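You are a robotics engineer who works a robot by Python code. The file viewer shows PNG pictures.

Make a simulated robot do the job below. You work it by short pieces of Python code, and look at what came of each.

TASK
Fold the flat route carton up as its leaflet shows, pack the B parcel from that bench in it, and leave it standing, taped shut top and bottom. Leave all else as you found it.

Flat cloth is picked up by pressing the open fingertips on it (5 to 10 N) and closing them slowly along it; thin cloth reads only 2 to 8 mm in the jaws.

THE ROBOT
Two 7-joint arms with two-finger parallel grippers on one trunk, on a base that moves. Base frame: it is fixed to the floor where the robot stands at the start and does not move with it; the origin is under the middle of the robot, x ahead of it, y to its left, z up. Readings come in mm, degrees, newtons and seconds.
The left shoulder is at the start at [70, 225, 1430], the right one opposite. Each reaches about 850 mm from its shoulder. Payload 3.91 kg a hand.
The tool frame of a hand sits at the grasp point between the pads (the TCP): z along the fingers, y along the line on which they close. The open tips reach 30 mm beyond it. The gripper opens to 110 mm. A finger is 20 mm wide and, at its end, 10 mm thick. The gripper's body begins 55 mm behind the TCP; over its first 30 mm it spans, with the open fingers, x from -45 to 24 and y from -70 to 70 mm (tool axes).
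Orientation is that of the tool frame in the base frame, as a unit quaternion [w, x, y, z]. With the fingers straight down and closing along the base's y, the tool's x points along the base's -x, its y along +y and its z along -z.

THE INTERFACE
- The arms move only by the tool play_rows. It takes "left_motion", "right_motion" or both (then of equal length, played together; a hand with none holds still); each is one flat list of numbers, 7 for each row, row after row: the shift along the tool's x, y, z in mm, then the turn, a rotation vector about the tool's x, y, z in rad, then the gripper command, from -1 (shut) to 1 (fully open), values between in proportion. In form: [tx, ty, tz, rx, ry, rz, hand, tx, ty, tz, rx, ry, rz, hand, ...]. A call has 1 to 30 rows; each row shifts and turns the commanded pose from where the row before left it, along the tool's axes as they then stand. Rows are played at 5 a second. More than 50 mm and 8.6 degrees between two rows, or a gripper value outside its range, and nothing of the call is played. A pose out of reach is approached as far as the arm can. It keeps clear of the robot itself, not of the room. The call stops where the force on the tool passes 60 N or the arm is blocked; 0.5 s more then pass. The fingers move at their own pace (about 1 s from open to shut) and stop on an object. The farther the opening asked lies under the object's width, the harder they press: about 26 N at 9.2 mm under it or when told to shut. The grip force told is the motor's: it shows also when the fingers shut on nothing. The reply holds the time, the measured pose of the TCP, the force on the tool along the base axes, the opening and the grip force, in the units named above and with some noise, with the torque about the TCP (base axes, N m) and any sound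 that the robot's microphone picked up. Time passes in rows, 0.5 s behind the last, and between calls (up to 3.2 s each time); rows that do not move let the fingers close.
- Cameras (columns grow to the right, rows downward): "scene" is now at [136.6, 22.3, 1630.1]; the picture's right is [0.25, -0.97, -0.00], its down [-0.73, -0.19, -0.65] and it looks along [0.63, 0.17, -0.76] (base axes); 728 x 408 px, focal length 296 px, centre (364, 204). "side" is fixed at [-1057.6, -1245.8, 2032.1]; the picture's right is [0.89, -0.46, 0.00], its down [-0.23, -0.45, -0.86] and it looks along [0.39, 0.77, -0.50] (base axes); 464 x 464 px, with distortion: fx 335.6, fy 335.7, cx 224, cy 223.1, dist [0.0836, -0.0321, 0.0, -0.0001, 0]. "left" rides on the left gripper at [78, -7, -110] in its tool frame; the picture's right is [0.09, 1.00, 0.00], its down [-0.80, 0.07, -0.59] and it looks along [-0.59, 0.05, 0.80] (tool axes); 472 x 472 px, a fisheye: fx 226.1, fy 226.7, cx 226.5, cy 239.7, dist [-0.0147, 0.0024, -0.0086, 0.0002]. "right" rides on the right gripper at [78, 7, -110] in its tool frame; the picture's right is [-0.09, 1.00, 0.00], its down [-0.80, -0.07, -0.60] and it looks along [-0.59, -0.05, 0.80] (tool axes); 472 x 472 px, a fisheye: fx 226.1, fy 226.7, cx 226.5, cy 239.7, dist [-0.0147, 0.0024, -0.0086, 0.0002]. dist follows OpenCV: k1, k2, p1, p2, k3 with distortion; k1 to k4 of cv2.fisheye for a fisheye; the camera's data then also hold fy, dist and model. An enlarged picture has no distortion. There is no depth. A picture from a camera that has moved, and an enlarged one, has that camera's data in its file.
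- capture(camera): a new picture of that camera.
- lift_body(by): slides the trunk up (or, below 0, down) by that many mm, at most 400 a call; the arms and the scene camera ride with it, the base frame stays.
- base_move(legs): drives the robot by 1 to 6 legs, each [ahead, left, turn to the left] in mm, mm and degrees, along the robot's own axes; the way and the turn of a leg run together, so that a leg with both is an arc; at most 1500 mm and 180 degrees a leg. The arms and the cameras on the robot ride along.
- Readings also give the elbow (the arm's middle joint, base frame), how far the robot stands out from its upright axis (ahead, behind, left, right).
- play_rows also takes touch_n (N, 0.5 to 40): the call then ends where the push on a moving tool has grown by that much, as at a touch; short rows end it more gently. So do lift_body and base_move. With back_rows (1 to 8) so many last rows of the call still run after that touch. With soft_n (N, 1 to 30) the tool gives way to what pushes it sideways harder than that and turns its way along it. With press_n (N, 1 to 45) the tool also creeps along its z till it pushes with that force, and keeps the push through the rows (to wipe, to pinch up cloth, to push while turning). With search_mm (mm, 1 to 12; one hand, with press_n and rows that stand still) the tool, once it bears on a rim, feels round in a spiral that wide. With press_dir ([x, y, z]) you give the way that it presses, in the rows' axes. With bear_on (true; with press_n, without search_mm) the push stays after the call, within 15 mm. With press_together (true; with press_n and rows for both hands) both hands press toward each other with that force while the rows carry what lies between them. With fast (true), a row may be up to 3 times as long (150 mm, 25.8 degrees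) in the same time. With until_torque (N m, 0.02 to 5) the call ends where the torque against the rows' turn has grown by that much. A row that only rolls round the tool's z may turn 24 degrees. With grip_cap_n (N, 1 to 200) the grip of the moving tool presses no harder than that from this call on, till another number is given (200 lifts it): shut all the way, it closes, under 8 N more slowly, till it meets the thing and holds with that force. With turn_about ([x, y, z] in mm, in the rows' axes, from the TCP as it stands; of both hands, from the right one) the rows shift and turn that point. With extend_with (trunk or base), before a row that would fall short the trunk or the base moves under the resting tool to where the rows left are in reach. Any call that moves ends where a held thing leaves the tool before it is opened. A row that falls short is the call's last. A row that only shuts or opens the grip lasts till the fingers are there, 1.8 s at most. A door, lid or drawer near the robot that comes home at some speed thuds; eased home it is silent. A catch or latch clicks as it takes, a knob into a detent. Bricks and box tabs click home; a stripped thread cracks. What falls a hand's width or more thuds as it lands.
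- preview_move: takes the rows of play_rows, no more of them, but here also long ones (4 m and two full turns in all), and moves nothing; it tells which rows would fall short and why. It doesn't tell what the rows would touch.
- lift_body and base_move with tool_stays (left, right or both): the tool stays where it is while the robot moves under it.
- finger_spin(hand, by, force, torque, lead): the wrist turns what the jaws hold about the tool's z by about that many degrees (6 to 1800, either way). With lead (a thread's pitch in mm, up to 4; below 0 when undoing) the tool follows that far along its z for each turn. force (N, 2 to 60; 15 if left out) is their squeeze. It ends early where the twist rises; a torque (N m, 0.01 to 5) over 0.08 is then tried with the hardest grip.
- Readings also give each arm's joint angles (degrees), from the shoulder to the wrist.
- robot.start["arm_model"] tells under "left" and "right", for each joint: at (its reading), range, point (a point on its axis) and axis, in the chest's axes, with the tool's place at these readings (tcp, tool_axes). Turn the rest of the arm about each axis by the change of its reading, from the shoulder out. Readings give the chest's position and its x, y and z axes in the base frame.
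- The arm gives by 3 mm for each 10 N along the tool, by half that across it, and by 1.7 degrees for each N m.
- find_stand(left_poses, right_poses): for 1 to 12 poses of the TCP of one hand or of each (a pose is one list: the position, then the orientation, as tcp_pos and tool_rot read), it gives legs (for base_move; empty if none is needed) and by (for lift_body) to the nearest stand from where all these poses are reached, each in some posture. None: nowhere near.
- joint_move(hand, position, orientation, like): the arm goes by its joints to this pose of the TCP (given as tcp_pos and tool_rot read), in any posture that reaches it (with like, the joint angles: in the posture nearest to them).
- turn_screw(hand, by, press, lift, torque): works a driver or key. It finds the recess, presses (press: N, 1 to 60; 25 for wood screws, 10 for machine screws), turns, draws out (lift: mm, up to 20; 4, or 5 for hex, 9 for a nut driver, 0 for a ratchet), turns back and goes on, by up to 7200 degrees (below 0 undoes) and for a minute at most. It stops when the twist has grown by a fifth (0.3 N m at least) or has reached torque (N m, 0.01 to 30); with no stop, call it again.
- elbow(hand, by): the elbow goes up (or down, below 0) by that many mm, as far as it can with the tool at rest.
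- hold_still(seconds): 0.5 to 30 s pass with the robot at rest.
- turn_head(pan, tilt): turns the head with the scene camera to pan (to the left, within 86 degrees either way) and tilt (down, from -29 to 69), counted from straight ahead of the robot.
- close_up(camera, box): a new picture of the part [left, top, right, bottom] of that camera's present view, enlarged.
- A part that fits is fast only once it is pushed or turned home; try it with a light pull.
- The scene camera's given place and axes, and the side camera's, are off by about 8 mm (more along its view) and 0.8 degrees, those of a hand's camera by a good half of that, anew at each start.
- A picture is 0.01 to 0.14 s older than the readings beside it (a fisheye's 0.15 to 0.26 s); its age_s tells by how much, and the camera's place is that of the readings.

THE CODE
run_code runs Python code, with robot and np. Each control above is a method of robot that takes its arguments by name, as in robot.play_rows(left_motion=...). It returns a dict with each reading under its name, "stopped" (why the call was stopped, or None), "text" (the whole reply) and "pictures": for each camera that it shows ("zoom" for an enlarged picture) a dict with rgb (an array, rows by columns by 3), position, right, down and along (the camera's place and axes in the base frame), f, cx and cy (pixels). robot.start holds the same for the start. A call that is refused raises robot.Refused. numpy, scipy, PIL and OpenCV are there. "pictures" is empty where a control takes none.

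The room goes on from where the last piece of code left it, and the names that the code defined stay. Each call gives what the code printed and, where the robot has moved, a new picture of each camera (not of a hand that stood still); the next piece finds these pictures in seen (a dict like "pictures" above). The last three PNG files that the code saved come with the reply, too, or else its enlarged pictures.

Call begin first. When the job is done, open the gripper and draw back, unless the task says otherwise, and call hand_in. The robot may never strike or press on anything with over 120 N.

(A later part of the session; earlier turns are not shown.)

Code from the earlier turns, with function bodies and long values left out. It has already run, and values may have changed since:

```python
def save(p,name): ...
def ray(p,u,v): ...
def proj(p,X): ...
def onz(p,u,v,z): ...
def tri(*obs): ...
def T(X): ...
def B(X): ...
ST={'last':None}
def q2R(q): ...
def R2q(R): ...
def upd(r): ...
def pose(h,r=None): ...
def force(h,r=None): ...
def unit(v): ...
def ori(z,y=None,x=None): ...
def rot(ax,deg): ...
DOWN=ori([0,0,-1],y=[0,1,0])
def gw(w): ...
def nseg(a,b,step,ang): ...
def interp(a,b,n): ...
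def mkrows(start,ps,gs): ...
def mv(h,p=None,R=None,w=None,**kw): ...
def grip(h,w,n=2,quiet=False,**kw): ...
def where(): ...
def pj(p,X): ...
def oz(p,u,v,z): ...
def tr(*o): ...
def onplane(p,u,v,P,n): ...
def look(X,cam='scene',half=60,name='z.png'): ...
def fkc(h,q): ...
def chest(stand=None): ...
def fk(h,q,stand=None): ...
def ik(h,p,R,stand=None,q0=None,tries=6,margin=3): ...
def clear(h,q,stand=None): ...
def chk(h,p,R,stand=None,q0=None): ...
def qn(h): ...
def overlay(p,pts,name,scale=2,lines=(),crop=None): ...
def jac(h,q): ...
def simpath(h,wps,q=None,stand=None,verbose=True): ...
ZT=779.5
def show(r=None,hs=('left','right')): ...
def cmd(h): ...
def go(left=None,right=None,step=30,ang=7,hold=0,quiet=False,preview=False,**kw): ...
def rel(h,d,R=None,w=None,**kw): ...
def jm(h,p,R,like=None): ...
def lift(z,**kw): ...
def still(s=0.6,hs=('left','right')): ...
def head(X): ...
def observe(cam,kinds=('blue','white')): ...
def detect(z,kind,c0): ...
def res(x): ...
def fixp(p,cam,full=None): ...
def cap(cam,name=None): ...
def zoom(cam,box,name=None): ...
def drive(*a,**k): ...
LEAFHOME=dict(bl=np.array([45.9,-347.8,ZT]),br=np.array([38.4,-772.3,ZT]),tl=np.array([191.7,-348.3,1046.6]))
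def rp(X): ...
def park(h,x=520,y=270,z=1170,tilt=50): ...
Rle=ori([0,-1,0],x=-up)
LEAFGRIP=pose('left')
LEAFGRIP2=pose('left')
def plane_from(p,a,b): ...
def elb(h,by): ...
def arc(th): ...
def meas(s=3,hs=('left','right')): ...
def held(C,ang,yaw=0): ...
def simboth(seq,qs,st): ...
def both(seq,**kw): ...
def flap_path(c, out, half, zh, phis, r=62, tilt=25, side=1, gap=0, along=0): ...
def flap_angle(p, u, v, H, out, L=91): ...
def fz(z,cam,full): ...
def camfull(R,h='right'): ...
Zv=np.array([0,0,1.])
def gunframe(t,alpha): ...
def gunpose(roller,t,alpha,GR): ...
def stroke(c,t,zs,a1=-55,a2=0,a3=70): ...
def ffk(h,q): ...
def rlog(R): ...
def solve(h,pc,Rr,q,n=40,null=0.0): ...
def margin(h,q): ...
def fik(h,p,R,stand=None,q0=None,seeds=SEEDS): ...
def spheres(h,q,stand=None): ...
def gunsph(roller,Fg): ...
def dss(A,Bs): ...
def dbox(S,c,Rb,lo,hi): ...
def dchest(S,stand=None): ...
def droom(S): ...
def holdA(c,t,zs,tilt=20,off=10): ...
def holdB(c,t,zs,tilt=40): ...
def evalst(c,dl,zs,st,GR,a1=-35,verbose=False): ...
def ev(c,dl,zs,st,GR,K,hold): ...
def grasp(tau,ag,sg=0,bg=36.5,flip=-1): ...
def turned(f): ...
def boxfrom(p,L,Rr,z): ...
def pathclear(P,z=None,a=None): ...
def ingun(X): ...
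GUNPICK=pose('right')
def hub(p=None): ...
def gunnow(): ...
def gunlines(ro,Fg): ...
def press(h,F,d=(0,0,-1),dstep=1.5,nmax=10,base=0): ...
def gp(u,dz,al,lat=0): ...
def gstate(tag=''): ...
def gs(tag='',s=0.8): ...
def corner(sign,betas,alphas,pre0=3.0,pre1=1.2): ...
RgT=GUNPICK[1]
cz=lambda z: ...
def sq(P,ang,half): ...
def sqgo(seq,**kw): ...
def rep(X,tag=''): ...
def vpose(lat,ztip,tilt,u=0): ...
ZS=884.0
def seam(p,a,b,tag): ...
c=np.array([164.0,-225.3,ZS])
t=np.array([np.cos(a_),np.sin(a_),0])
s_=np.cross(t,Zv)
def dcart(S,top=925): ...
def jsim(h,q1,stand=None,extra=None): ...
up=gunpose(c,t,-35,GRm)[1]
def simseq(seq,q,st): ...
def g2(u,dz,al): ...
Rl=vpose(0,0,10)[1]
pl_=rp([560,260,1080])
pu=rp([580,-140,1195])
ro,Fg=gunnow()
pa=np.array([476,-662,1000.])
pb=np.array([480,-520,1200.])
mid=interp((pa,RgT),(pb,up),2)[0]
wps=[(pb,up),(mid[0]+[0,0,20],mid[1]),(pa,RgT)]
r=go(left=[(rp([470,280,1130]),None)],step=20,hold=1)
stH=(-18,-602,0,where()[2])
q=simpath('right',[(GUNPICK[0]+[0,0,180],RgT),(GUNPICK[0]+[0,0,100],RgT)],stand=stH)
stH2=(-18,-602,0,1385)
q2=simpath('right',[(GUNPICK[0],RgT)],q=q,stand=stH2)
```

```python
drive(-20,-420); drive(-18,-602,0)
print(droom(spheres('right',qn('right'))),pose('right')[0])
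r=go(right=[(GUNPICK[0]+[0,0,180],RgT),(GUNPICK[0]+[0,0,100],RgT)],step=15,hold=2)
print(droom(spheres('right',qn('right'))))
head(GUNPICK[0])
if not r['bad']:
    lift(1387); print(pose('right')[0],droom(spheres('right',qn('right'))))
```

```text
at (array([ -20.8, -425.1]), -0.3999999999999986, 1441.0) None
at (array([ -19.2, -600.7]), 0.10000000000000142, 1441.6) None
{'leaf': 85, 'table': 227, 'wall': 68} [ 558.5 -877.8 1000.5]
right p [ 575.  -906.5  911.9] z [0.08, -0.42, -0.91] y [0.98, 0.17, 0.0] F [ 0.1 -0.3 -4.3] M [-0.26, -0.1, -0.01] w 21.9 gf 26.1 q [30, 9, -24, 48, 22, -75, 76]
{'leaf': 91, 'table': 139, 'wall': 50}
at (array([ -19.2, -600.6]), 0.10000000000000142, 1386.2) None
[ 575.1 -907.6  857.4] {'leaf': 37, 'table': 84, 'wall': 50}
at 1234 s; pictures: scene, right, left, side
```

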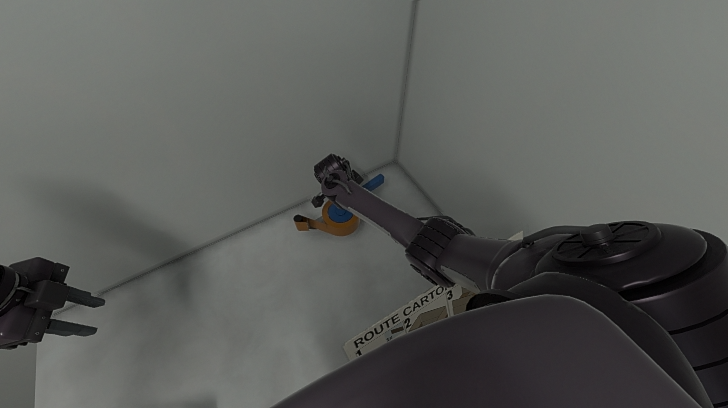

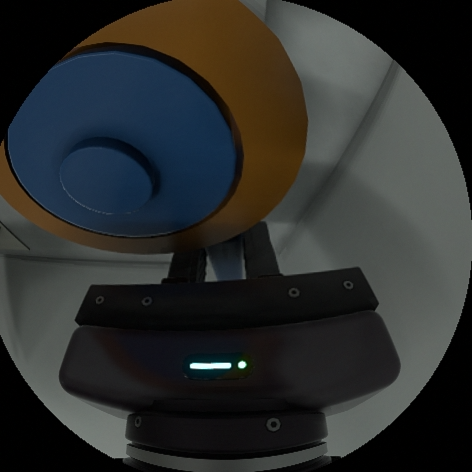

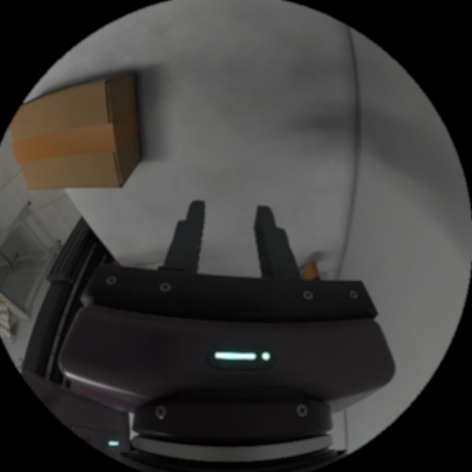

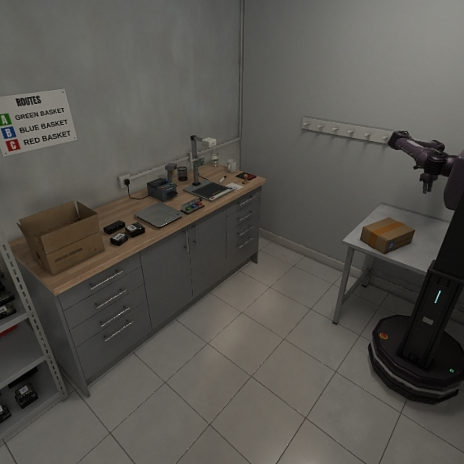

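```python
r=go(right=[(GUNPICK[0]+[0,0,6],RgT)],step=6,hold=3)
for dz in (3.5,2,1,0,-1):
    r=go(right=[(GUNPICK[0]+[0,0,dz],RgT)],step=2,quiet=True); still(0.5,('right',))
    if force('right')[2]>-0.8: break
grip('right',48); still(0.6,('right',)); print(hub())
r=go(right=[(GUNPICK[0]+[0,0,45],RgT)],step=6,hold=2)
lift(1440)
r=go(right=[(np.array([560,-880,1005.]),RgT)],step=15,hold=1)
print(droom(spheres('right',qn('right'))))
zr=cap('right','a.png')
```

```text
right p [ 575.6 -907.1  818.3] z [0.07, -0.42, -0.9] y [0.98, 0.18, -0.01] F [-0.1 -0.8 -4.5] M [-0.3, -0.15, 0.0] w 21.9 gf 25.8 q [35, 6, -24, 33, 18, -66, 80]
right p [ 575.3 -907.6  816.2] z [0.07, -0.43, -0.9] y [0.98, 0.17, -0.01] F [-0.  -0.3 -4.9] M [-0.26, -0.11, -0.05] w 21.9 gf 26.2 q [35, 6, -24, 32, 18, -66, 80]
right p [ 575.  -907.5  814.6] z [0.07, -0.42, -0.9] y [0.98, 0.18, -0.01] F [-0.9  0.1 -3.7] M [-0.23, -0.16, 0.0] w 21.9 gf 26.6 q [35, 5, -24, 31, 18, -65, 80]
right p [ 574.9 -907.3  813.9] z [0.07, -0.42, -0.9] y [0.98, 0.17, -0.01] F [ 0.5  0.7 -4.3] M [-0.24, -0.11, 0.02] w 21.9 gf 25.6 q [36, 5, -24, 31, 18, -65, 80]
right p [ 574.6 -907.6  812.3] z [0.07, -0.42, -0.9] y [0.98, 0.17, -0.01] F [ 0.5 -0.1 -3.9] M [-0.26, -0.15, -0.01] w 21.9 gf 25.4 q [36, 5, -24, 31, 18, -65, 80]
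right p [ 575.5 -906.3  813.2] z [0.07, -0.42, -0.9] y [0.98, 0.18, -0.01] F [ 0.   0.6 -2.6] M [-0.23, -0.23, 0.01] w 21.9 gf 25.5 q [36, 5, -24, 30, 18, -65, 81]
right p [ 573.8 -906.6  812.1] z [0.07, -0.42, -0.9] y [0.98, 0.17, -0.01] F [-0.4 -0.2  0. ] M [0.0, -0.02, 0.01] w 47.8 gf 0.1 q [36, 5, -24, 30, 18, -64, 81]
right p [ 573.9 -906.8  812. ] z [0.07, -0.42, -0.9] y [0.98, 0.17, -0.01] F [-1.1  0.2 -0.4] M [0.02, 0.0, 0.01] w 47.8 gf 0.1 q [36, 5, -24, 30, 18, -64, 81]
([123.1, 142.1], [7, 41, 232, 195, 34181])
right p [ 576.  -907.4  857.9] z [0.07, -0.42, -0.9] y [0.98, 0.17, -0.01] F [ 0.5 -0.5  0.5] M [0.03, 0.01, -0.03] w 47.8 gf 0.1 q [31, 9, -25, 47, 22, -75, 76]
at (array([ -19.2, -600.6]), 0.10000000000000142, 1438.9) None
right p [ 558.4 -879.5 1005.4] z [0.08, -0.42, -0.9] y [0.98, 0.17, 0.0] F [0.2 0.6 1.1] M [0.01, 0.04, -0.03] w 47.8 gf 0.1 q [27, 16, -32, 72, 28, -95, 74]
{'leaf': 84, 'table': 231, 'wall': 67}
at 1251 s; pictures: scene, right, left, side, a.png
```

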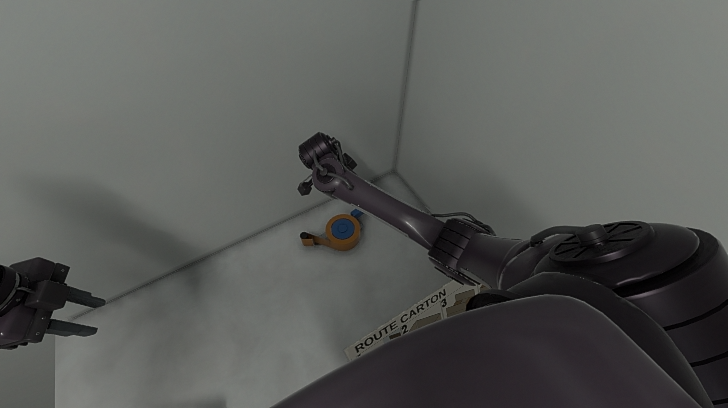

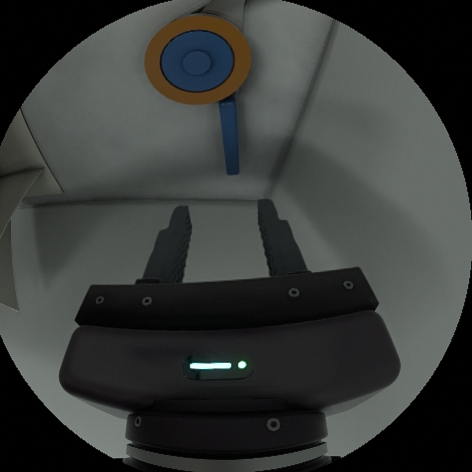

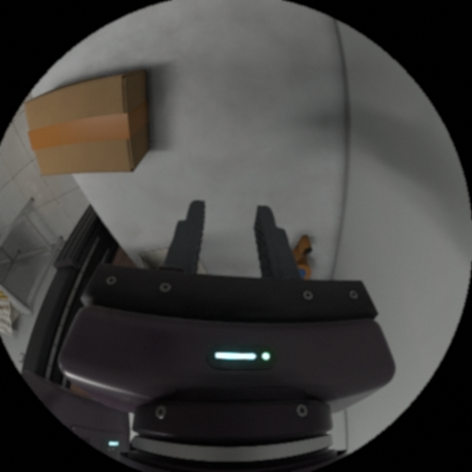

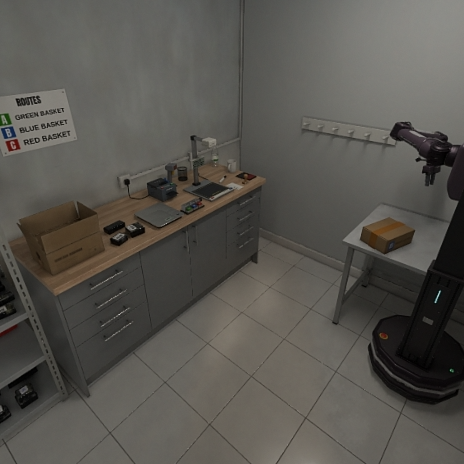

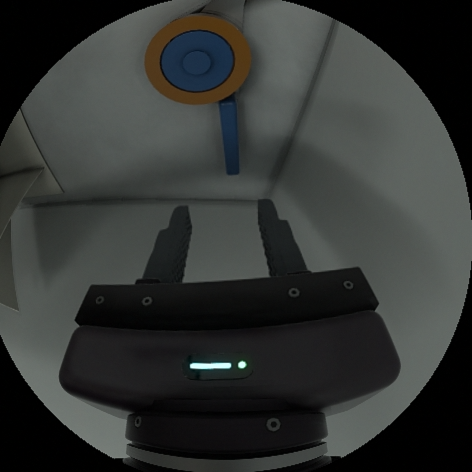

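```python
print(pathclear([(-20,-420),(-150,-330),(-290,-200)]))
drive(-20,-420); drive(-150,-330); drive(-290,-200,0)
head(np.array([150,-520,850.]))
print(LEAFHOME,LEAFGRIP,LEAFGRIP2,Rle)
zs=cap('scene')
zs1=look(np.array([150,-690,880.]),'scene',70,'c.png')
```

```text
{'lleaf': 423, 'ltable': 366, 'lwall': 165, 'rleaf': 84, 'rtable': 231, 'rwall': 67, 'leg': 327}
at (array([ -22.3, -421.5]), 0.40000000000000213, 1438.6) None
at (array([-146.1, -329.6]), 0.20000000000000284, 1438.6) None
at (array([-285.4, -199.8]), 0.10000000000000142, 1439.3) None
{'bl': array([  45.9, -347.8,  779.5]), 'br': array([  38.4, -772.3,  779.5]), 'tl': array([ 191.7, -348.3, 1046.6])} (array([ 153.1, -363.6,  971.4]), array([[-0.5,  0.9, -0. ],
       [ 0. , -0. , -1. ],
       [-0.9, -0.5,  0. ]])) (array([ 155.1, -684.9,  972.3]), array([[-0.5,  0.9, -0. ],
       [ 0. , -0. , -1. ],
       [-0.9, -0.5, -0. ]])) [[-0.5  0.9  0. ]
 [ 0.   0.  -1. ]
 [-0.9 -0.5  0. ]]
at 1258 s; pictures: scene, right, left, side, c.png
```

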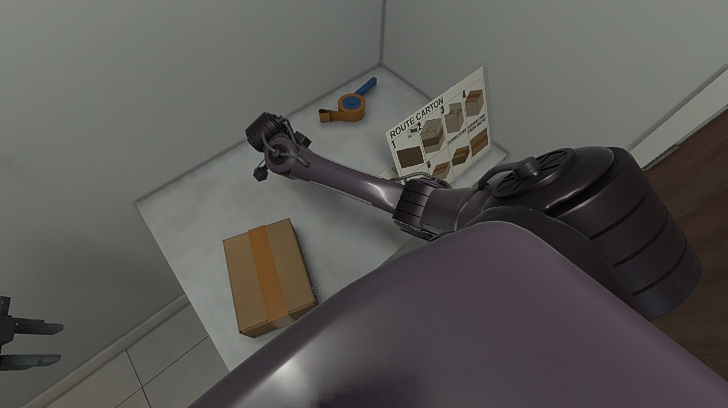

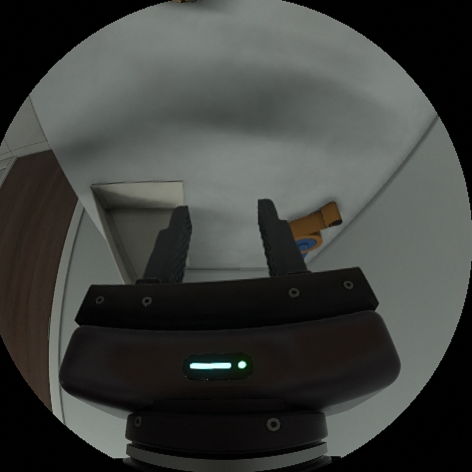

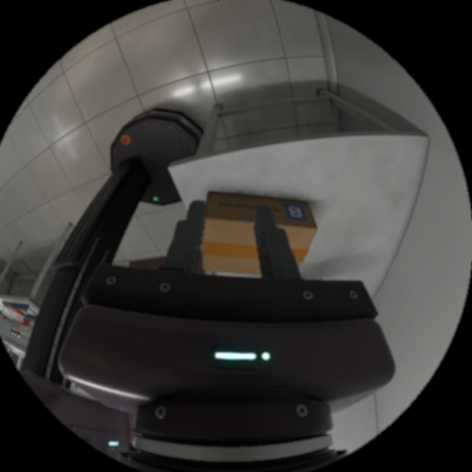

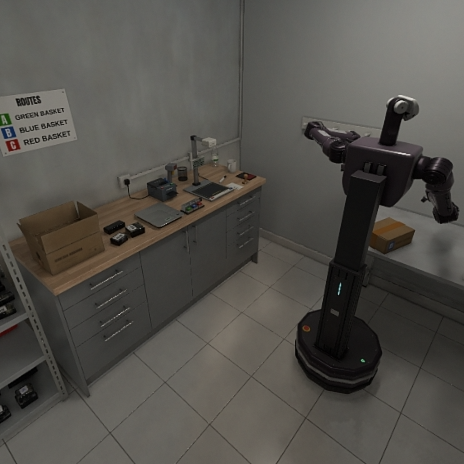

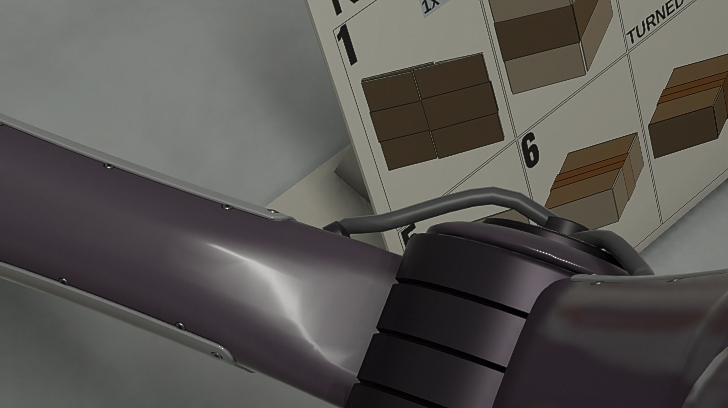

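```python
def rpose(lat,ztip,tilt=35,u=0):
    t_=np.radians(tilt); z=s_*np.sin(t_)-Zv*np.cos(t_); R=ori(z,x=-s_*np.cos(t_)-Zv*np.sin(t_))
    return (np.array([c[0],c[1],ztip])+s_*lat+t*u-30*z,R)
P0=rpose(-135,1000); m,q=fik('right',*P0); print(m,np.round(q)); w=jsim('right',q); print(w)
for P in (rpose(-125,832),rpose(-55,832)):
    m2,q2=fik('right',*P,q0=q); print(m2,np.round(q2),droom(spheres('right',q2)))
if min(w.values())>55: jm('right',*P0,like=q); grip('right',90); head(c)
```

```text
32.45031948040588 [ 19.  63. -46. 112. -49.  -9.  43.]
{'leaf': 148, 'table': 231, 'wall': 322, 'cart': 115, 'other': 399}
48.19290739333405 [ 16.  45. -56.  80. -36.  -5.  20.] {'leaf': 143, 'table': 77, 'wall': 447}
47.25124198451257 [ 21.  35. -58.  76. -36. -11.  22.] {'leaf': 182, 'table': 77, 'wall': 487}
right p [ 113.5 -369.7 1024.4] z [0.2, 0.54, -0.82] y [-0.94, 0.34, 0.0] F [-0.3 -0.6 -1.4] M [0.02, -0.01, 0.01] w 47.8 gf 0.0 q [16, 63, -44, 112, -49, -9, 42]
right p [ 113.3 -369.5 1024.5] z [0.2, 0.54, -0.82] y [-0.94, 0.34, -0.0] F [-0.4  0.7  0.1] M [-0.02, -0.02, 0.02] w 90.1 gf 0.2 q [16, 63, -44, 112, -49, -9, 42]
at 1264 s; pictures: scene, right, side
```

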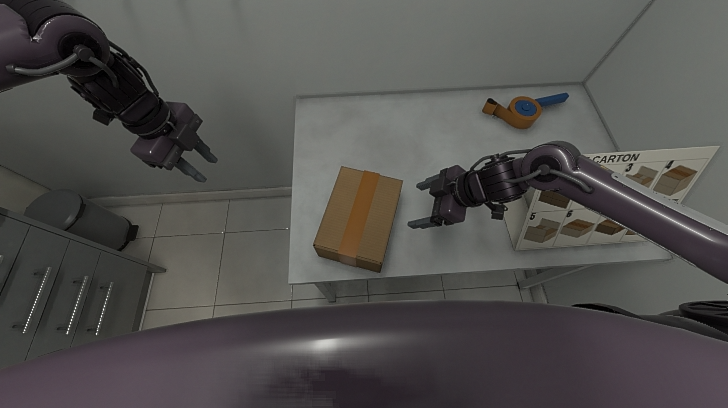

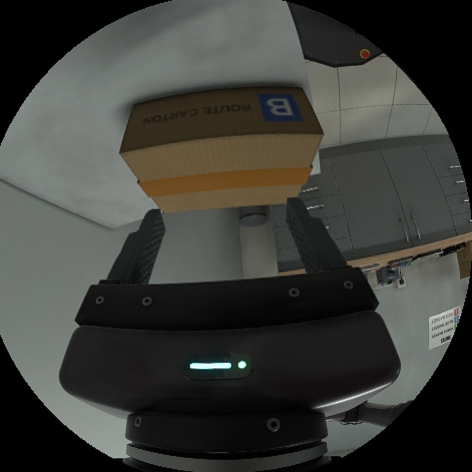

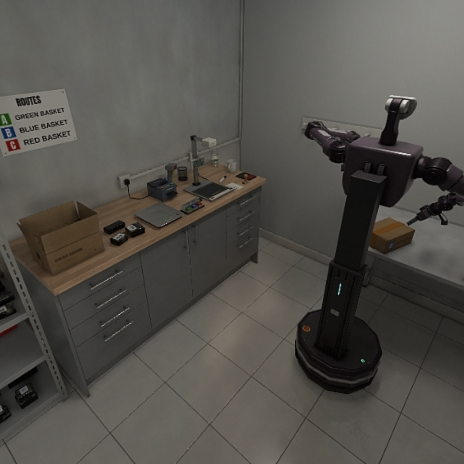

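```python
r=go(right=[rpose(-122,832,u=5)],step=15,hold=2)
if not r['bad']:
    r=go(right=[rpose(-98,832,u=5)],step=3,hold=3)
    if np.linalg.norm(force('right'))<10:
        r=go(right=[rpose(-58,832,u=-10)],step=3,hold=3)
    r=go(right=[(cmd('right')[0]-s_*25,None),(cmd('right')[0]-s_*40+Zv*170,None)],step=15,hold=2)
zs=look(c+s_*45,'scene',90,'c.png')
```

```text
right p [ 111.5 -353.   855.8] z [0.2, 0.54, -0.82] y [-0.94, 0.34, -0.0] F [0.3 1.  0.6] M [0.0, 0.0, 0.01] w 90.1 gf 0.0 q [15, 45, -56, 82, -35, -6, 21]
right p [ 120.  -331.4  857.1] z [0.2, 0.54, -0.82] y [-0.94, 0.34, -0.0] F [ 0.3 -1.1 -0.2] M [-0.02, 0.02, 0.0] w 90.1 gf 0.0 q [16, 42, -56, 81, -35, -8, 21]
right p [ 146.4 -299.5  857.5] z [0.2, 0.54, -0.82] y [-0.94, 0.34, -0.0] F [-0.9 -2.2  0.5] M [-0.03, 0.01, -0.03] w 90.1 gf 0.0 q [21, 36, -57, 76, -37, -10, 21]
right p [ 134.  -336.4 1026.8] z [0.2, 0.54, -0.82] y [-0.94, 0.34, -0.0] F [-0.2  0.3 -0.8] M [-0.0, -0.01, -0.02] w 90.1 gf 0.1 q [22, 56, -45, 109, -54, -13, 44]
at 1277 s; pictures: scene, right, side, c.png
```

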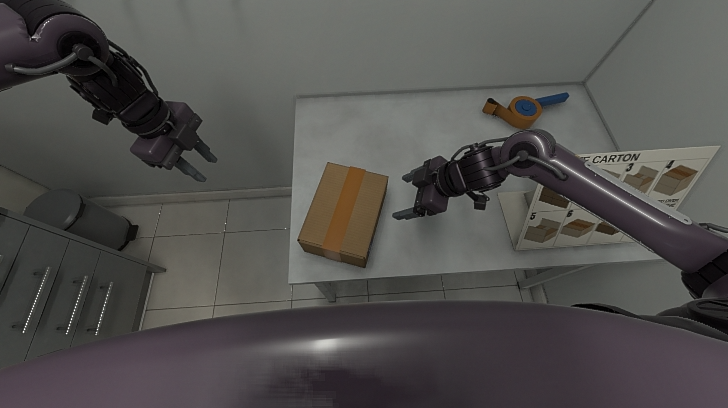

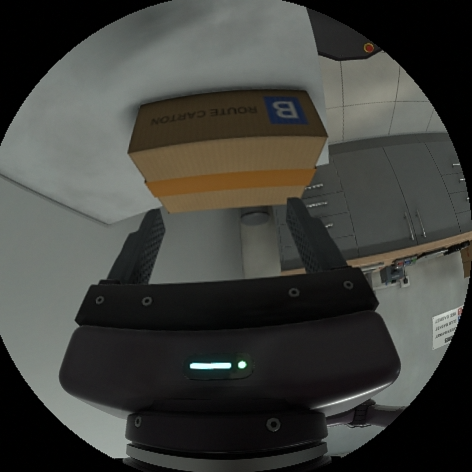

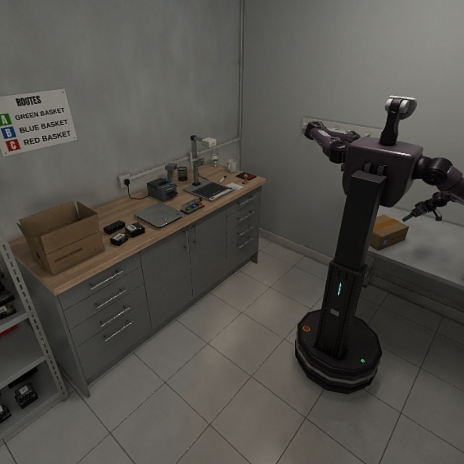

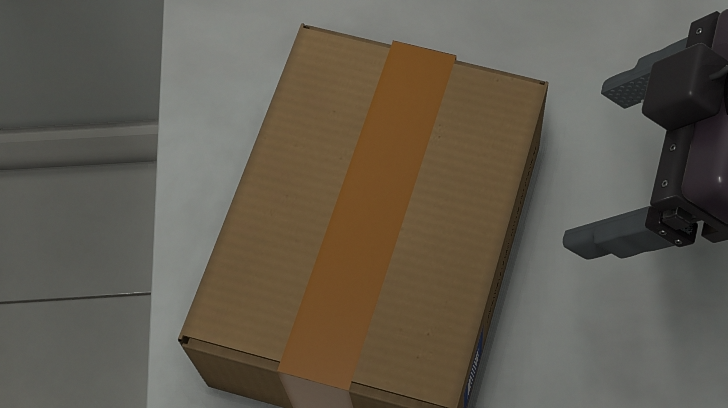

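```python
c,t_new,_=boxfrom(zs,[(303,24),(178,340)],[(548,82),(465,404)],ZS-1); c=np.array([c[0],c[1],ZS])
upv=unit([150,0,267])
G2=LEAFGRIP2[0]+upv*33; G1=LEAFGRIP[0]+upv*33; print(G1,G2)
stL=(-322,-545,0,1435)
for P,st in ((G2+[0,90,0],stL),(G2,stL),(G1,(-322,-224,0,1435))):
    m,ql=fik('left',P,Rle,st,q0=[40,24,-80,48,-20,64,53]); S=spheres('left',ql,st); print(round(m),np.round(ql),droom(S),dcart(S,885))
Rp=rot([0,1,0],-55)@DOWN
for rel_ in ([420,-290,1180],[400,-300,1130],[450,-300,1200]):
    cc,Rc=chest(); p_=rp(rel_); e,qr=solve('right',Rc.T@(p_-cc),Rc.T@Rp,[-10,15,-5,125,0,-50,60]); S=spheres('right',qr,stL)
    print(rel_,round(e,1),np.round(qr),int(margin('right',qr)),droom(S),int(dss(S,spheres('left',fik('left',G2,Rle,stL,q0=[40,24,-80,48,-20,64,53])[1],stL))),jsim('right',qr))
```

```text
c [ 182.1 -188.3  883. ] t ang 160.39481677206658 len 251.48577927226486 242.91339903234714 width 184.28620914535668 189.53553348577478 shear 3.179904230559866
[ 169.3 -363.6 1000.2] [ 171.3 -684.9 1001.1]
30 [ 41.  18. -76.  47. -27.  58.  51.] {'leaf': 65, 'table': 124, 'wall': 446} 111
17 [ 43.   5. -80.  39. -17.  55.  58.] {'leaf': -15, 'table': 124, 'wall': 446} 178
17 [ 43.   5. -80.  39. -17.  55.  58.] {'leaf': 296, 'table': 123, 'wall': 448} 18
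[420, -290, 1180] 0.0 [-34.  30.  22. 143. -35. -48.  57.] 1 {'leaf': 170, 'table': 381, 'wall': 145} 221 {'leaf': 194, 'table': 250, 'wall': 406, 'cart': 127, 'other': 365}
[400, -300, 1130] 0.0 [-47.  32.  17. 139. -14. -39.  43.] 4 {'leaf': 149, 'table': 334, 'wall': 136} 203 {'leaf': 186, 'table': 250, 'wall': 406, 'cart': 127, 'other': 368}
[450, -300, 1200] 0.0 [-20.  26.  25. 138. -54. -51.  65.] 5 {'leaf': 172, 'table': 399, 'wall': 162} 234 {'leaf': 194, 'table': 250, 'wall': 406, 'cart': 127, 'other': 363}
at 1277 s; pictures: none, as the robot has not moved
```

```python
cc,Rc=chest(); p_=rp([480,-310,1200]); e,qr=solve('right',Rc.T@(p_-cc),Rc.T@Rp,[-10,25,10,130,-40,-50,60]); print(np.round(qr),jsim('right',qr),droom(spheres('right',qr,stL)))
r=go(right=[(cmd('right')[0]+[0,-30,100],None,36)],step=25,quiet=True)
jm('right',p_,Rp,like=qr)
pl_=rp([480,-20,1100]); m,ql=fik('left',pl_,Rle,q0=[41,18,-76,47,-27,58,51]); w=jsim('left',ql); print(pl_,m,np.round(ql),w)
if min(w.values())>50:
    jm('left',pl_,Rle,like=ql); grip('left',50)
    print(pathclear([(-322,-400),(-322,-545)]))
print([l for l in ST['last']['text'].split('\n') if 'stands' in l])
```

```text
[-14.  30.  21. 132. -54. -51.  66.] {'leaf': 194, 'table': 250, 'wall': 406, 'cart': 127, 'other': 370} {'leaf': 160, 'table': 398, 'wall': 147}
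right p [ 196.7 -510.  1208.9] z [0.82, -0.0, -0.57] y [0.0, 1.0, -0.0] F [1.  0.2 0.1] M [-0.0, -0.01, -0.04] w 36.1 gf 0.1 q [-18, 41, 20, 134, -47, -48, 74]
[ 194.7 -219.8 1109. ] 45.900687195661504 [ 37.  34. -61.  77. -34.  45.  57.] {'leaf': 444, 'table': 232, 'wall': 412, 'cart': 87, 'other': 261}
left p [ 194.7 -221.4 1109.1] z [-0.0, -1.0, -0.0] y [0.88, -0.0, -0.48] F [-0.4 -0.   0.5] M [-0.02, -0.01, 0.01] w 36.2 gf 0.1 q [37, 34, -62, 78, -34, 44, 57]
left p [ 194.9 -218.9 1109. ] z [-0.0, -1.0, -0.0] y [0.88, 0.0, -0.48] F [-0.9  1.  -0.2] M [-0.01, 0.02, 0.02] w 50.2 gf 0.1 q [37, 34, -62, 78, -34, 44, 57]
{'lleaf': 116, 'ltable': 235, 'lwall': 425, 'rleaf': 165, 'rtable': 404, 'rwall': 101, 'leg': 356}
['stands out: [545.0, 265.0, 458.0, 501.0]']
at 1285 s; pictures: scene, right, left, side
```

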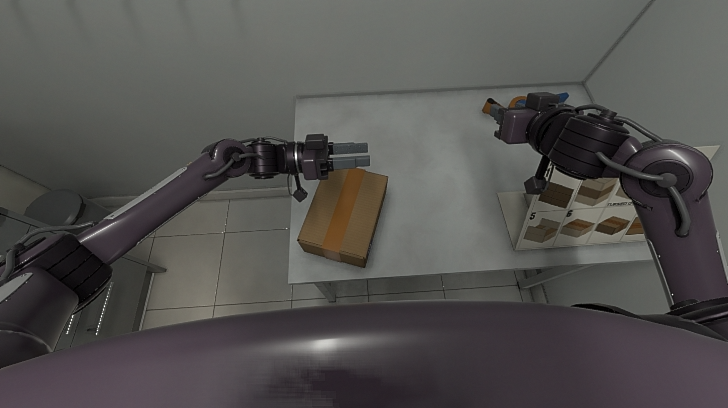

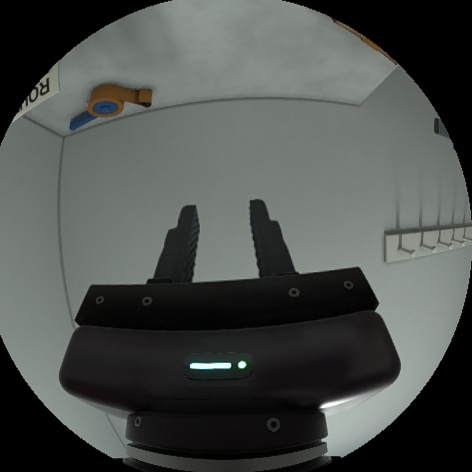

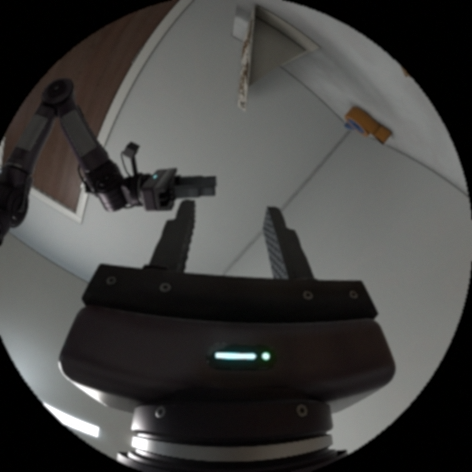

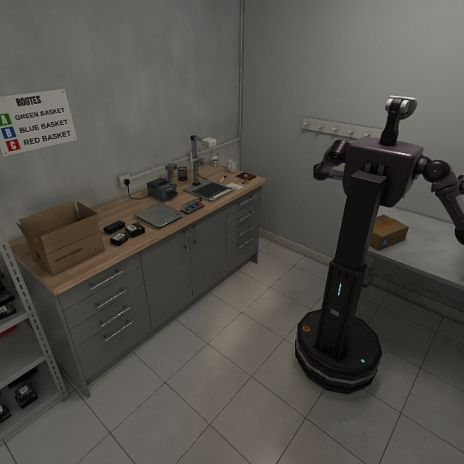

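```python
elb('right',-30)
print([l for l in ST['last']['text'].split('\n') if 'stands' in l]); print(pathclear([(-322,-400),(-322,-535)]))
drive(-322,-400); drive(-322,-535,0)
simpath('left',[(G2+[0,95,0],Rle),(G2,Rle)])
r=go(left=[(G2+[0,95,0],Rle)],step=15,hold=2)
head(G2)
zs=look(G2+[0,20,-20],'scene',70,'c.png'); zl=cap('left','b.png')
```

```text
[-265.6 -592.7 1195.2]
right p [ 195.8 -509.3 1208.5] z [0.82, -0.0, -0.57] y [0.0, 1.0, -0.0] F [0.2 0.8 0.4] M [-0.0, 0.02, -0.02] w 36.1 gf 0.1 q [-16, 33, 22, 134, -52, -50, 69]
['stands out: [545.0, 265.0, 459.0, 468.0]']
{'lleaf': 124, 'ltable': 235, 'lwall': 425, 'rleaf': 165, 'rtable': 404, 'rwall': 140, 'leg': 356}
at (array([-325.1, -400.1]), 0.10000000000000142, 1438.9) None
at (array([-319.1, -529.2]), 0.20000000000000284, 1438.1) None
sim left err 0.0 q [43, 0, -76, 33, -25, 55, 51] elb [ -46.8 -321.4 1221.2] {'leaf': -14, 'table': 104, 'wall': 385} lim [103, 23, 71, 31, 51, 57, 116]
left p [ 171.9 -590.6 1000.8] z [-0.0, -1.0, -0.0] y [0.88, -0.0, -0.48] F [0.6 0.1 0.4] M [-0.07, -0.03, 0.0] w 50.2 gf 0.1 q [41, 16, -74, 46, -30, 57, 48]
at 1294 s; pictures: scene, right, left, side, c.png, b.png
```

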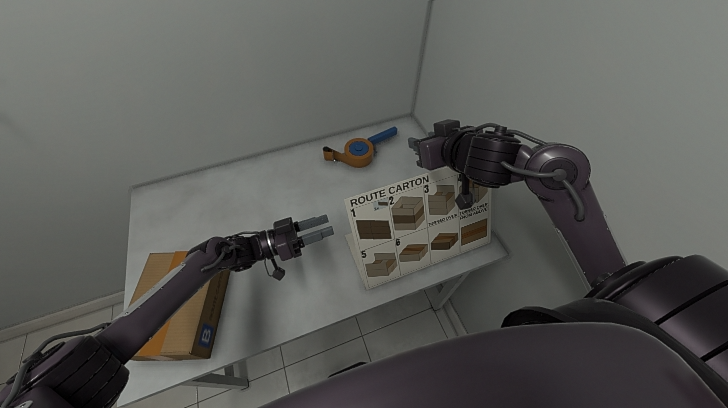

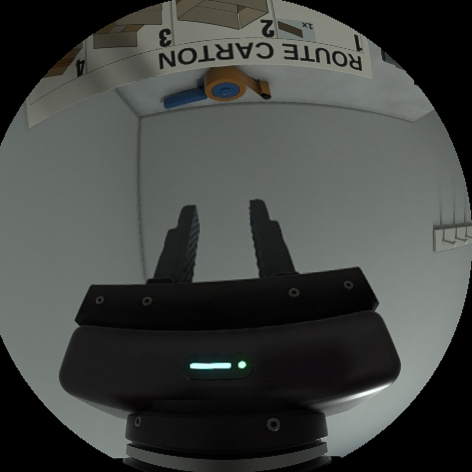

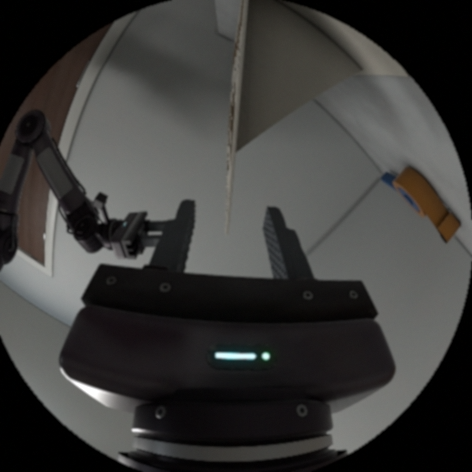

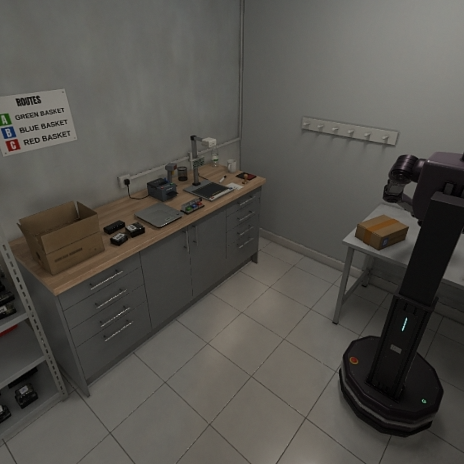

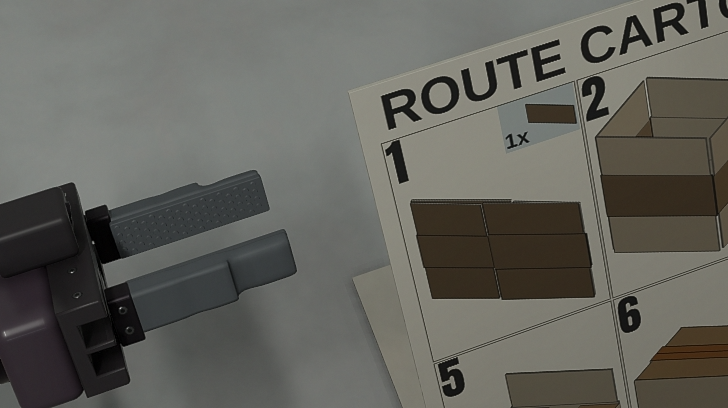

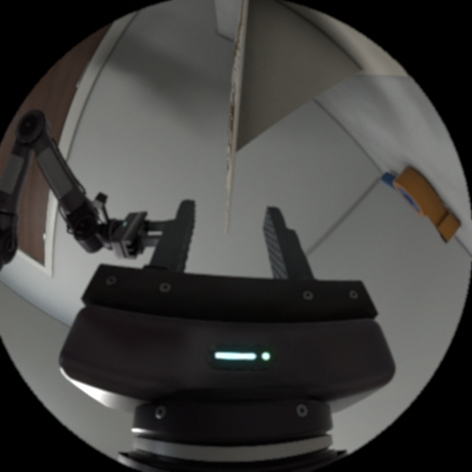

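```python
TL2,e=tr((zs,348,91),(zl,229,235)); print(TL2,e,LEAFHOME['tl'])
r=go(left=[(G2+[0,35,0],Rle),(G2+[0,2,0],Rle)],step=8,hold=3)
if not r['bad'] and np.linalg.norm(force('left'))<3:
    grip('left',14); grip('left',0); still(0.8,('left',))
```

```text
[ 199.2 -669.  1041. ] [0.0, 0.0] [ 191.7 -348.3 1046.6]
left p [ 172.6 -685.5  999.8] z [-0.0, -1.0, -0.0] y [0.88, -0.0, -0.48] F [ 0.2 -0.2 -0.1] M [-0.01, -0.03, 0.0] w 50.2 gf 0.0 q [42, 1, -76, 34, -26, 55, 49]
left p [ 172.1 -684.5  999. ] z [-0.0, -1.0, -0.0] y [0.88, -0.0, -0.48] F [-0.4  0.6  1. ] M [0.0, -0.02, 0.02] w 14.2 gf 0.0 q [42, 1, -76, 34, -26, 55, 49]
left p [ 172.7 -683.4  999.3] z [0.0, -1.0, 0.0] y [0.87, 0.0, -0.49] F [-0.9 -0.3  0.5] M [-0.1, 0.43, -0.13] w 2.6 gf 25.7 q [42, 1, -75, 34, -26, 55, 50]
left p [ 172.9 -683.5  999.3] z [0.0, -1.0, 0.0] y [0.87, 0.0, -0.49] F [-0.8 -0.1  1.1] M [-0.09, 0.48, -0.15] w 2.6 gf 25.9 q [42, 1, -75, 34, -26, 55, 50]
at 1300 s; pictures: scene, left, side
```

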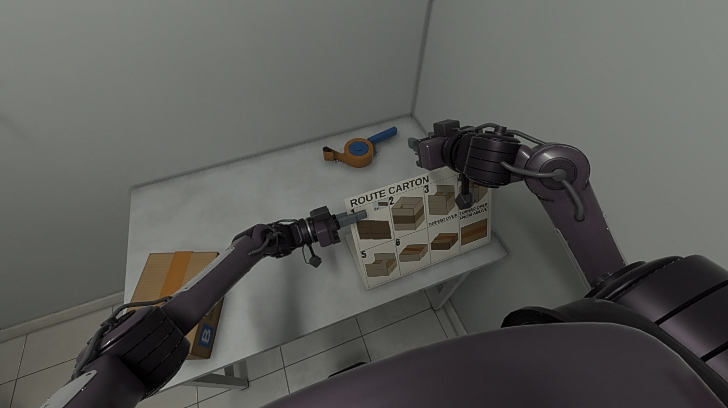

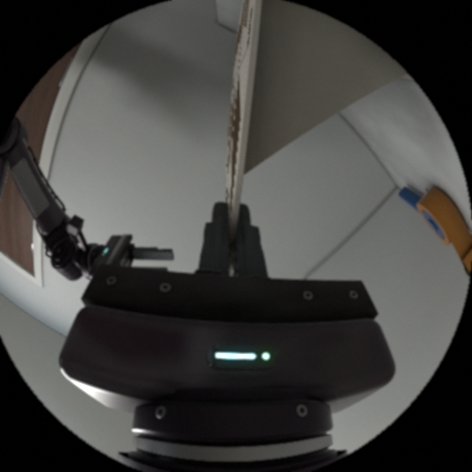

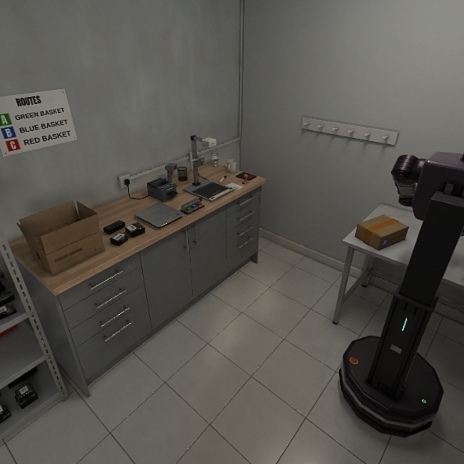

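```python
p0,_,_=where()
drive(p0[0]-2,p0[1]+250,touch_n=15); still(0.6,('left',))
head(np.array([150,-450,850.]))
print(dcart(spheres('left',qn('left')),885))
```

```text
at (array([-324. , -283.6]), 0.5, 1438.7) None
left p [ 171.7 -436.8  998.4] z [0.01, -1.0, -0.0] y [0.87, 0.01, -0.5] F [ 0.4  0.7 -0.1] M [-0.05, 0.2, 0.07] w 2.6 gf 26.2 q [42, 2, -74, 35, -26, 54, 50]
41
at 1308 s; pictures: scene, right, left, side
```

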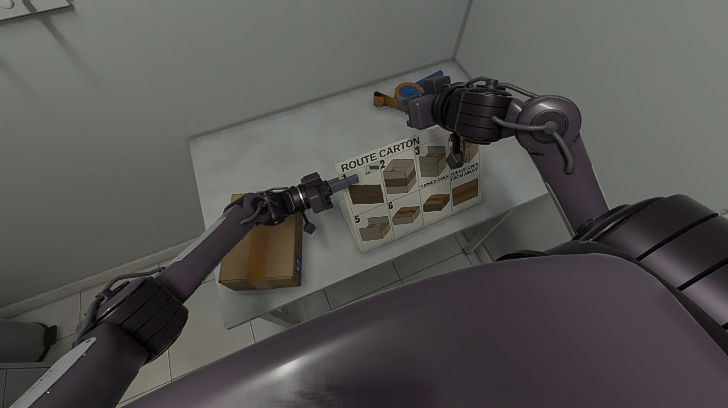

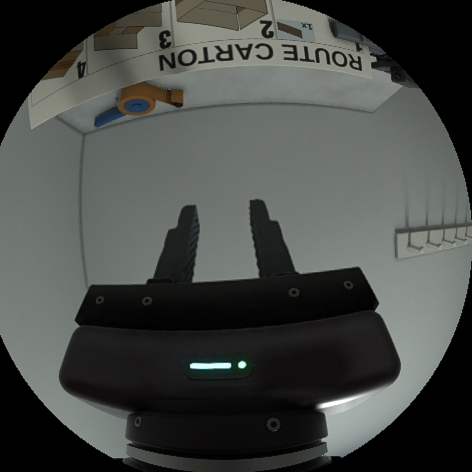

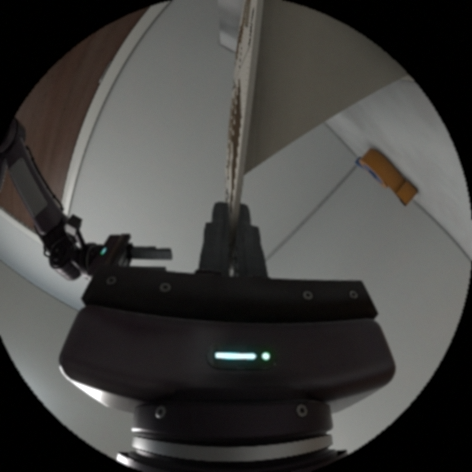

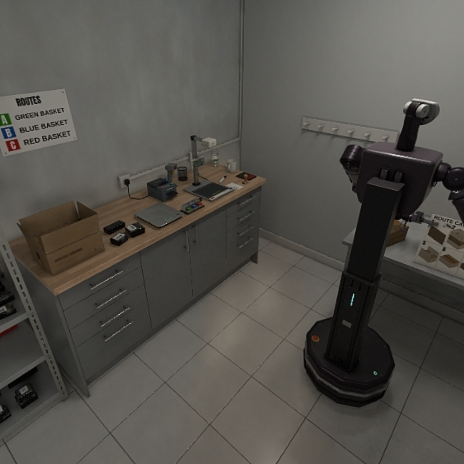

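```python
pc,Rc_=cmd('left')
r=go(left=[(np.array([170.3,-363.0,pc[2]]),rot([0,0,1],-0.4)@Rc_)],step=5,hold=3,touch_n=12)
grip('left',50); still(0.6,('left',))
r=go(left=[(cmd('left')[0]+[0,30,6],None),(cmd('left')[0]+[0,75,25],None),(cmd('left')[0]+[-10,120,120],None)],step=10,hold=2)
head(np.array([150,-450,850.]))
zs=cap('scene')
for k,X in LEAFHOME.items(): print(k,pj(zs,X))
z1=look(LEAFHOME['bl']+[40,-20,100],'scene',80,'b.png'); z2=look(LEAFHOME['br']+[30,30,30],'scene',60,'c.png')
print([pj(z1,LEAFHOME[k]) for k in ('bl','tl')],pj(z2,LEAFHOME['br']))
```

```text
left p [ 169.1 -363.4 1000.2] z [0.0, -1.0, 0.0] y [0.87, 0.0, -0.49] F [ 0.2 -0.2  0.7] M [0.09, 0.15, 0.03] w 2.6 gf 25.6 q [40, 13, -73, 45, -30, 55, 48]
left p [ 169.8 -363.5 1000.7] z [0.0, -1.0, -0.0] y [0.87, 0.0, -0.49] F [0.  0.9 0.1] M [0.0, 0.03, -0.01] w 49.6 gf 0.0 q [40, 14, -72, 45, -30, 55, 48]
left p [ 169.9 -363.6 1000.8] z [0.0, -1.0, -0.0] y [0.87, 0.0, -0.49] F [0.  0.1 0.3] M [-0.03, -0.01, -0.01] w 49.6 gf 0.0 q [40, 14, -72, 45, -30, 55, 48]
left p [ 157.7 -242.  1121.2] z [0.0, -1.0, 0.0] y [0.87, 0.0, -0.49] F [ 0.1 -0.3  0.3] M [0.01, -0.04, -0.02] w 49.6 gf 0.0 q [34, 41, -56, 81, -39, 48, 56]
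bl [338.4 264.3]
br [464.3 213.6]
tl [306.9 175.1]
[array([370.4, 327.9]), array([227.7, -76.4])] [432.6 259.4]
at 1319 s; pictures: scene, left, side, b.png, c.png
```

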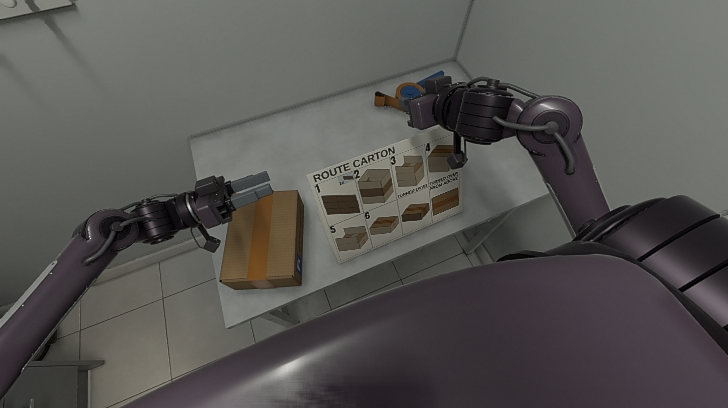

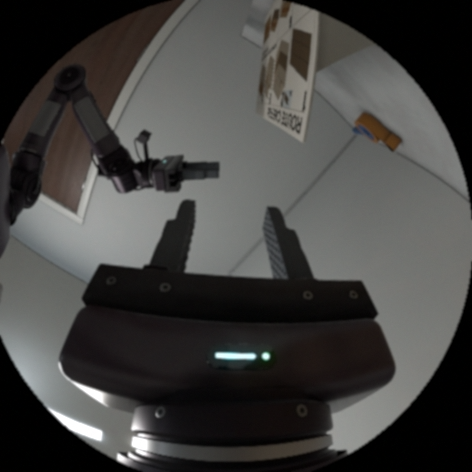

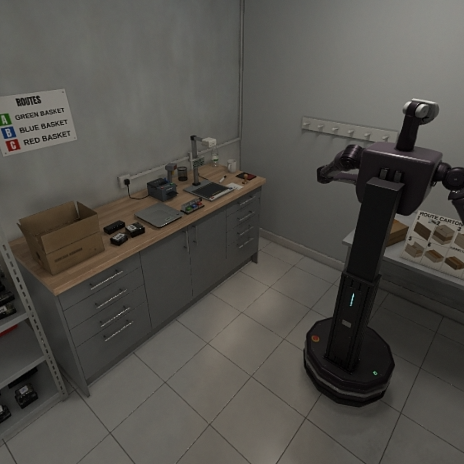

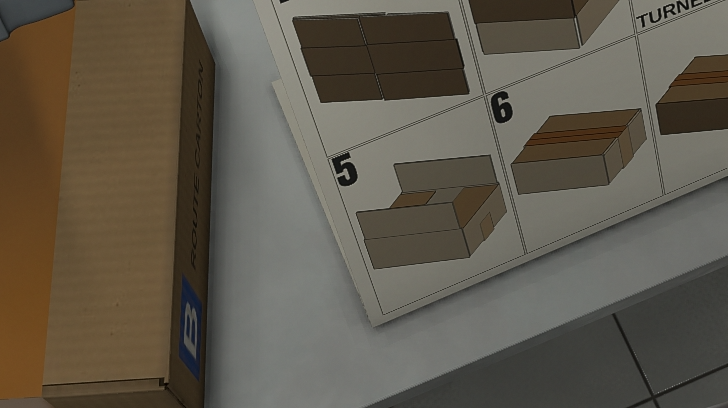

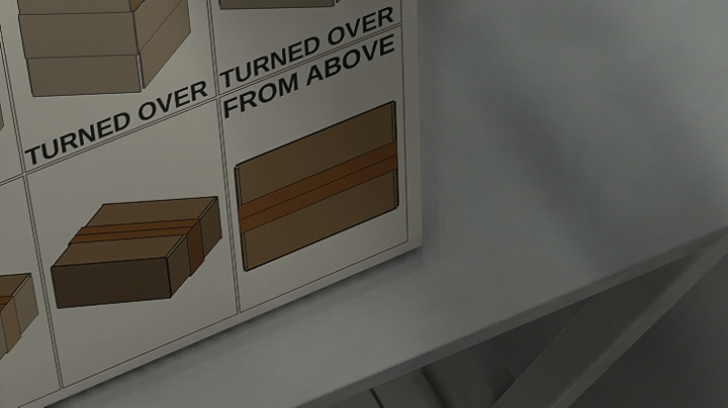

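```python
print(oz(z1,376,326,ZT),oz(z2,422,246,ZT))
go(left=[(None,None,106)],right=[(None,None,106)],hold=6,quiet=True)
drive(-560,-280,0)
park('left',430,300,1180)
head(np.array([200,-400,830.]))
from PIL import Image
s0=robot.start['pictures']; sn=cap('side')
Image.fromarray(np.hstack([s0['side']['rgb'],sn['rgb']])).resize((1856,928),Image.LANCZOS).save('a.png')
Image.fromarray(s0['scene']['rgb']).resize((1456,816),Image.LANCZOS).save('b.png')
zs=look(np.array([230,-480,830.]),'scene',170,'c.png')
still()
```

```text
[  45.6 -351.5  779.5] [  47.2 -771.4  779.5]
at (array([-559.7, -277.3]), -0.3999999999999986, 1438.5) None
left p [-127.8   18.5 1189.1] z [0.76, -0.0, -0.64] y [0.01, 1.0, 0.0] F [-0.  -0.3  0.3] M [-0.01, 0.01, 0.0] w 105.5 gf 0.0 q [-26, 36, 25, 140, -55, -49, 76]
left p [-127.8   18.3 1189. ] z [0.76, -0.01, -0.64] y [0.01, 1.0, -0.0] F [ 0.6 -0.1 -0.4] M [0.02, 0.0, 0.03] w 105.5 gf 0.0 q [-26, 36, 25, 140, -55, -49, 76]
right p [ -78.4 -592.3 1208.6] z [0.82, -0.01, -0.57] y [0.01, 1.0, -0.0] F [-0.   0.8  0.2] M [0.01, 0.02, -0.02] w 106.3 gf 0.0 q [-16, 33, 21, 133, -52, -50, 69]
at 1330 s; pictures: scene, right, left, side, a.png, b.png, c.png
```

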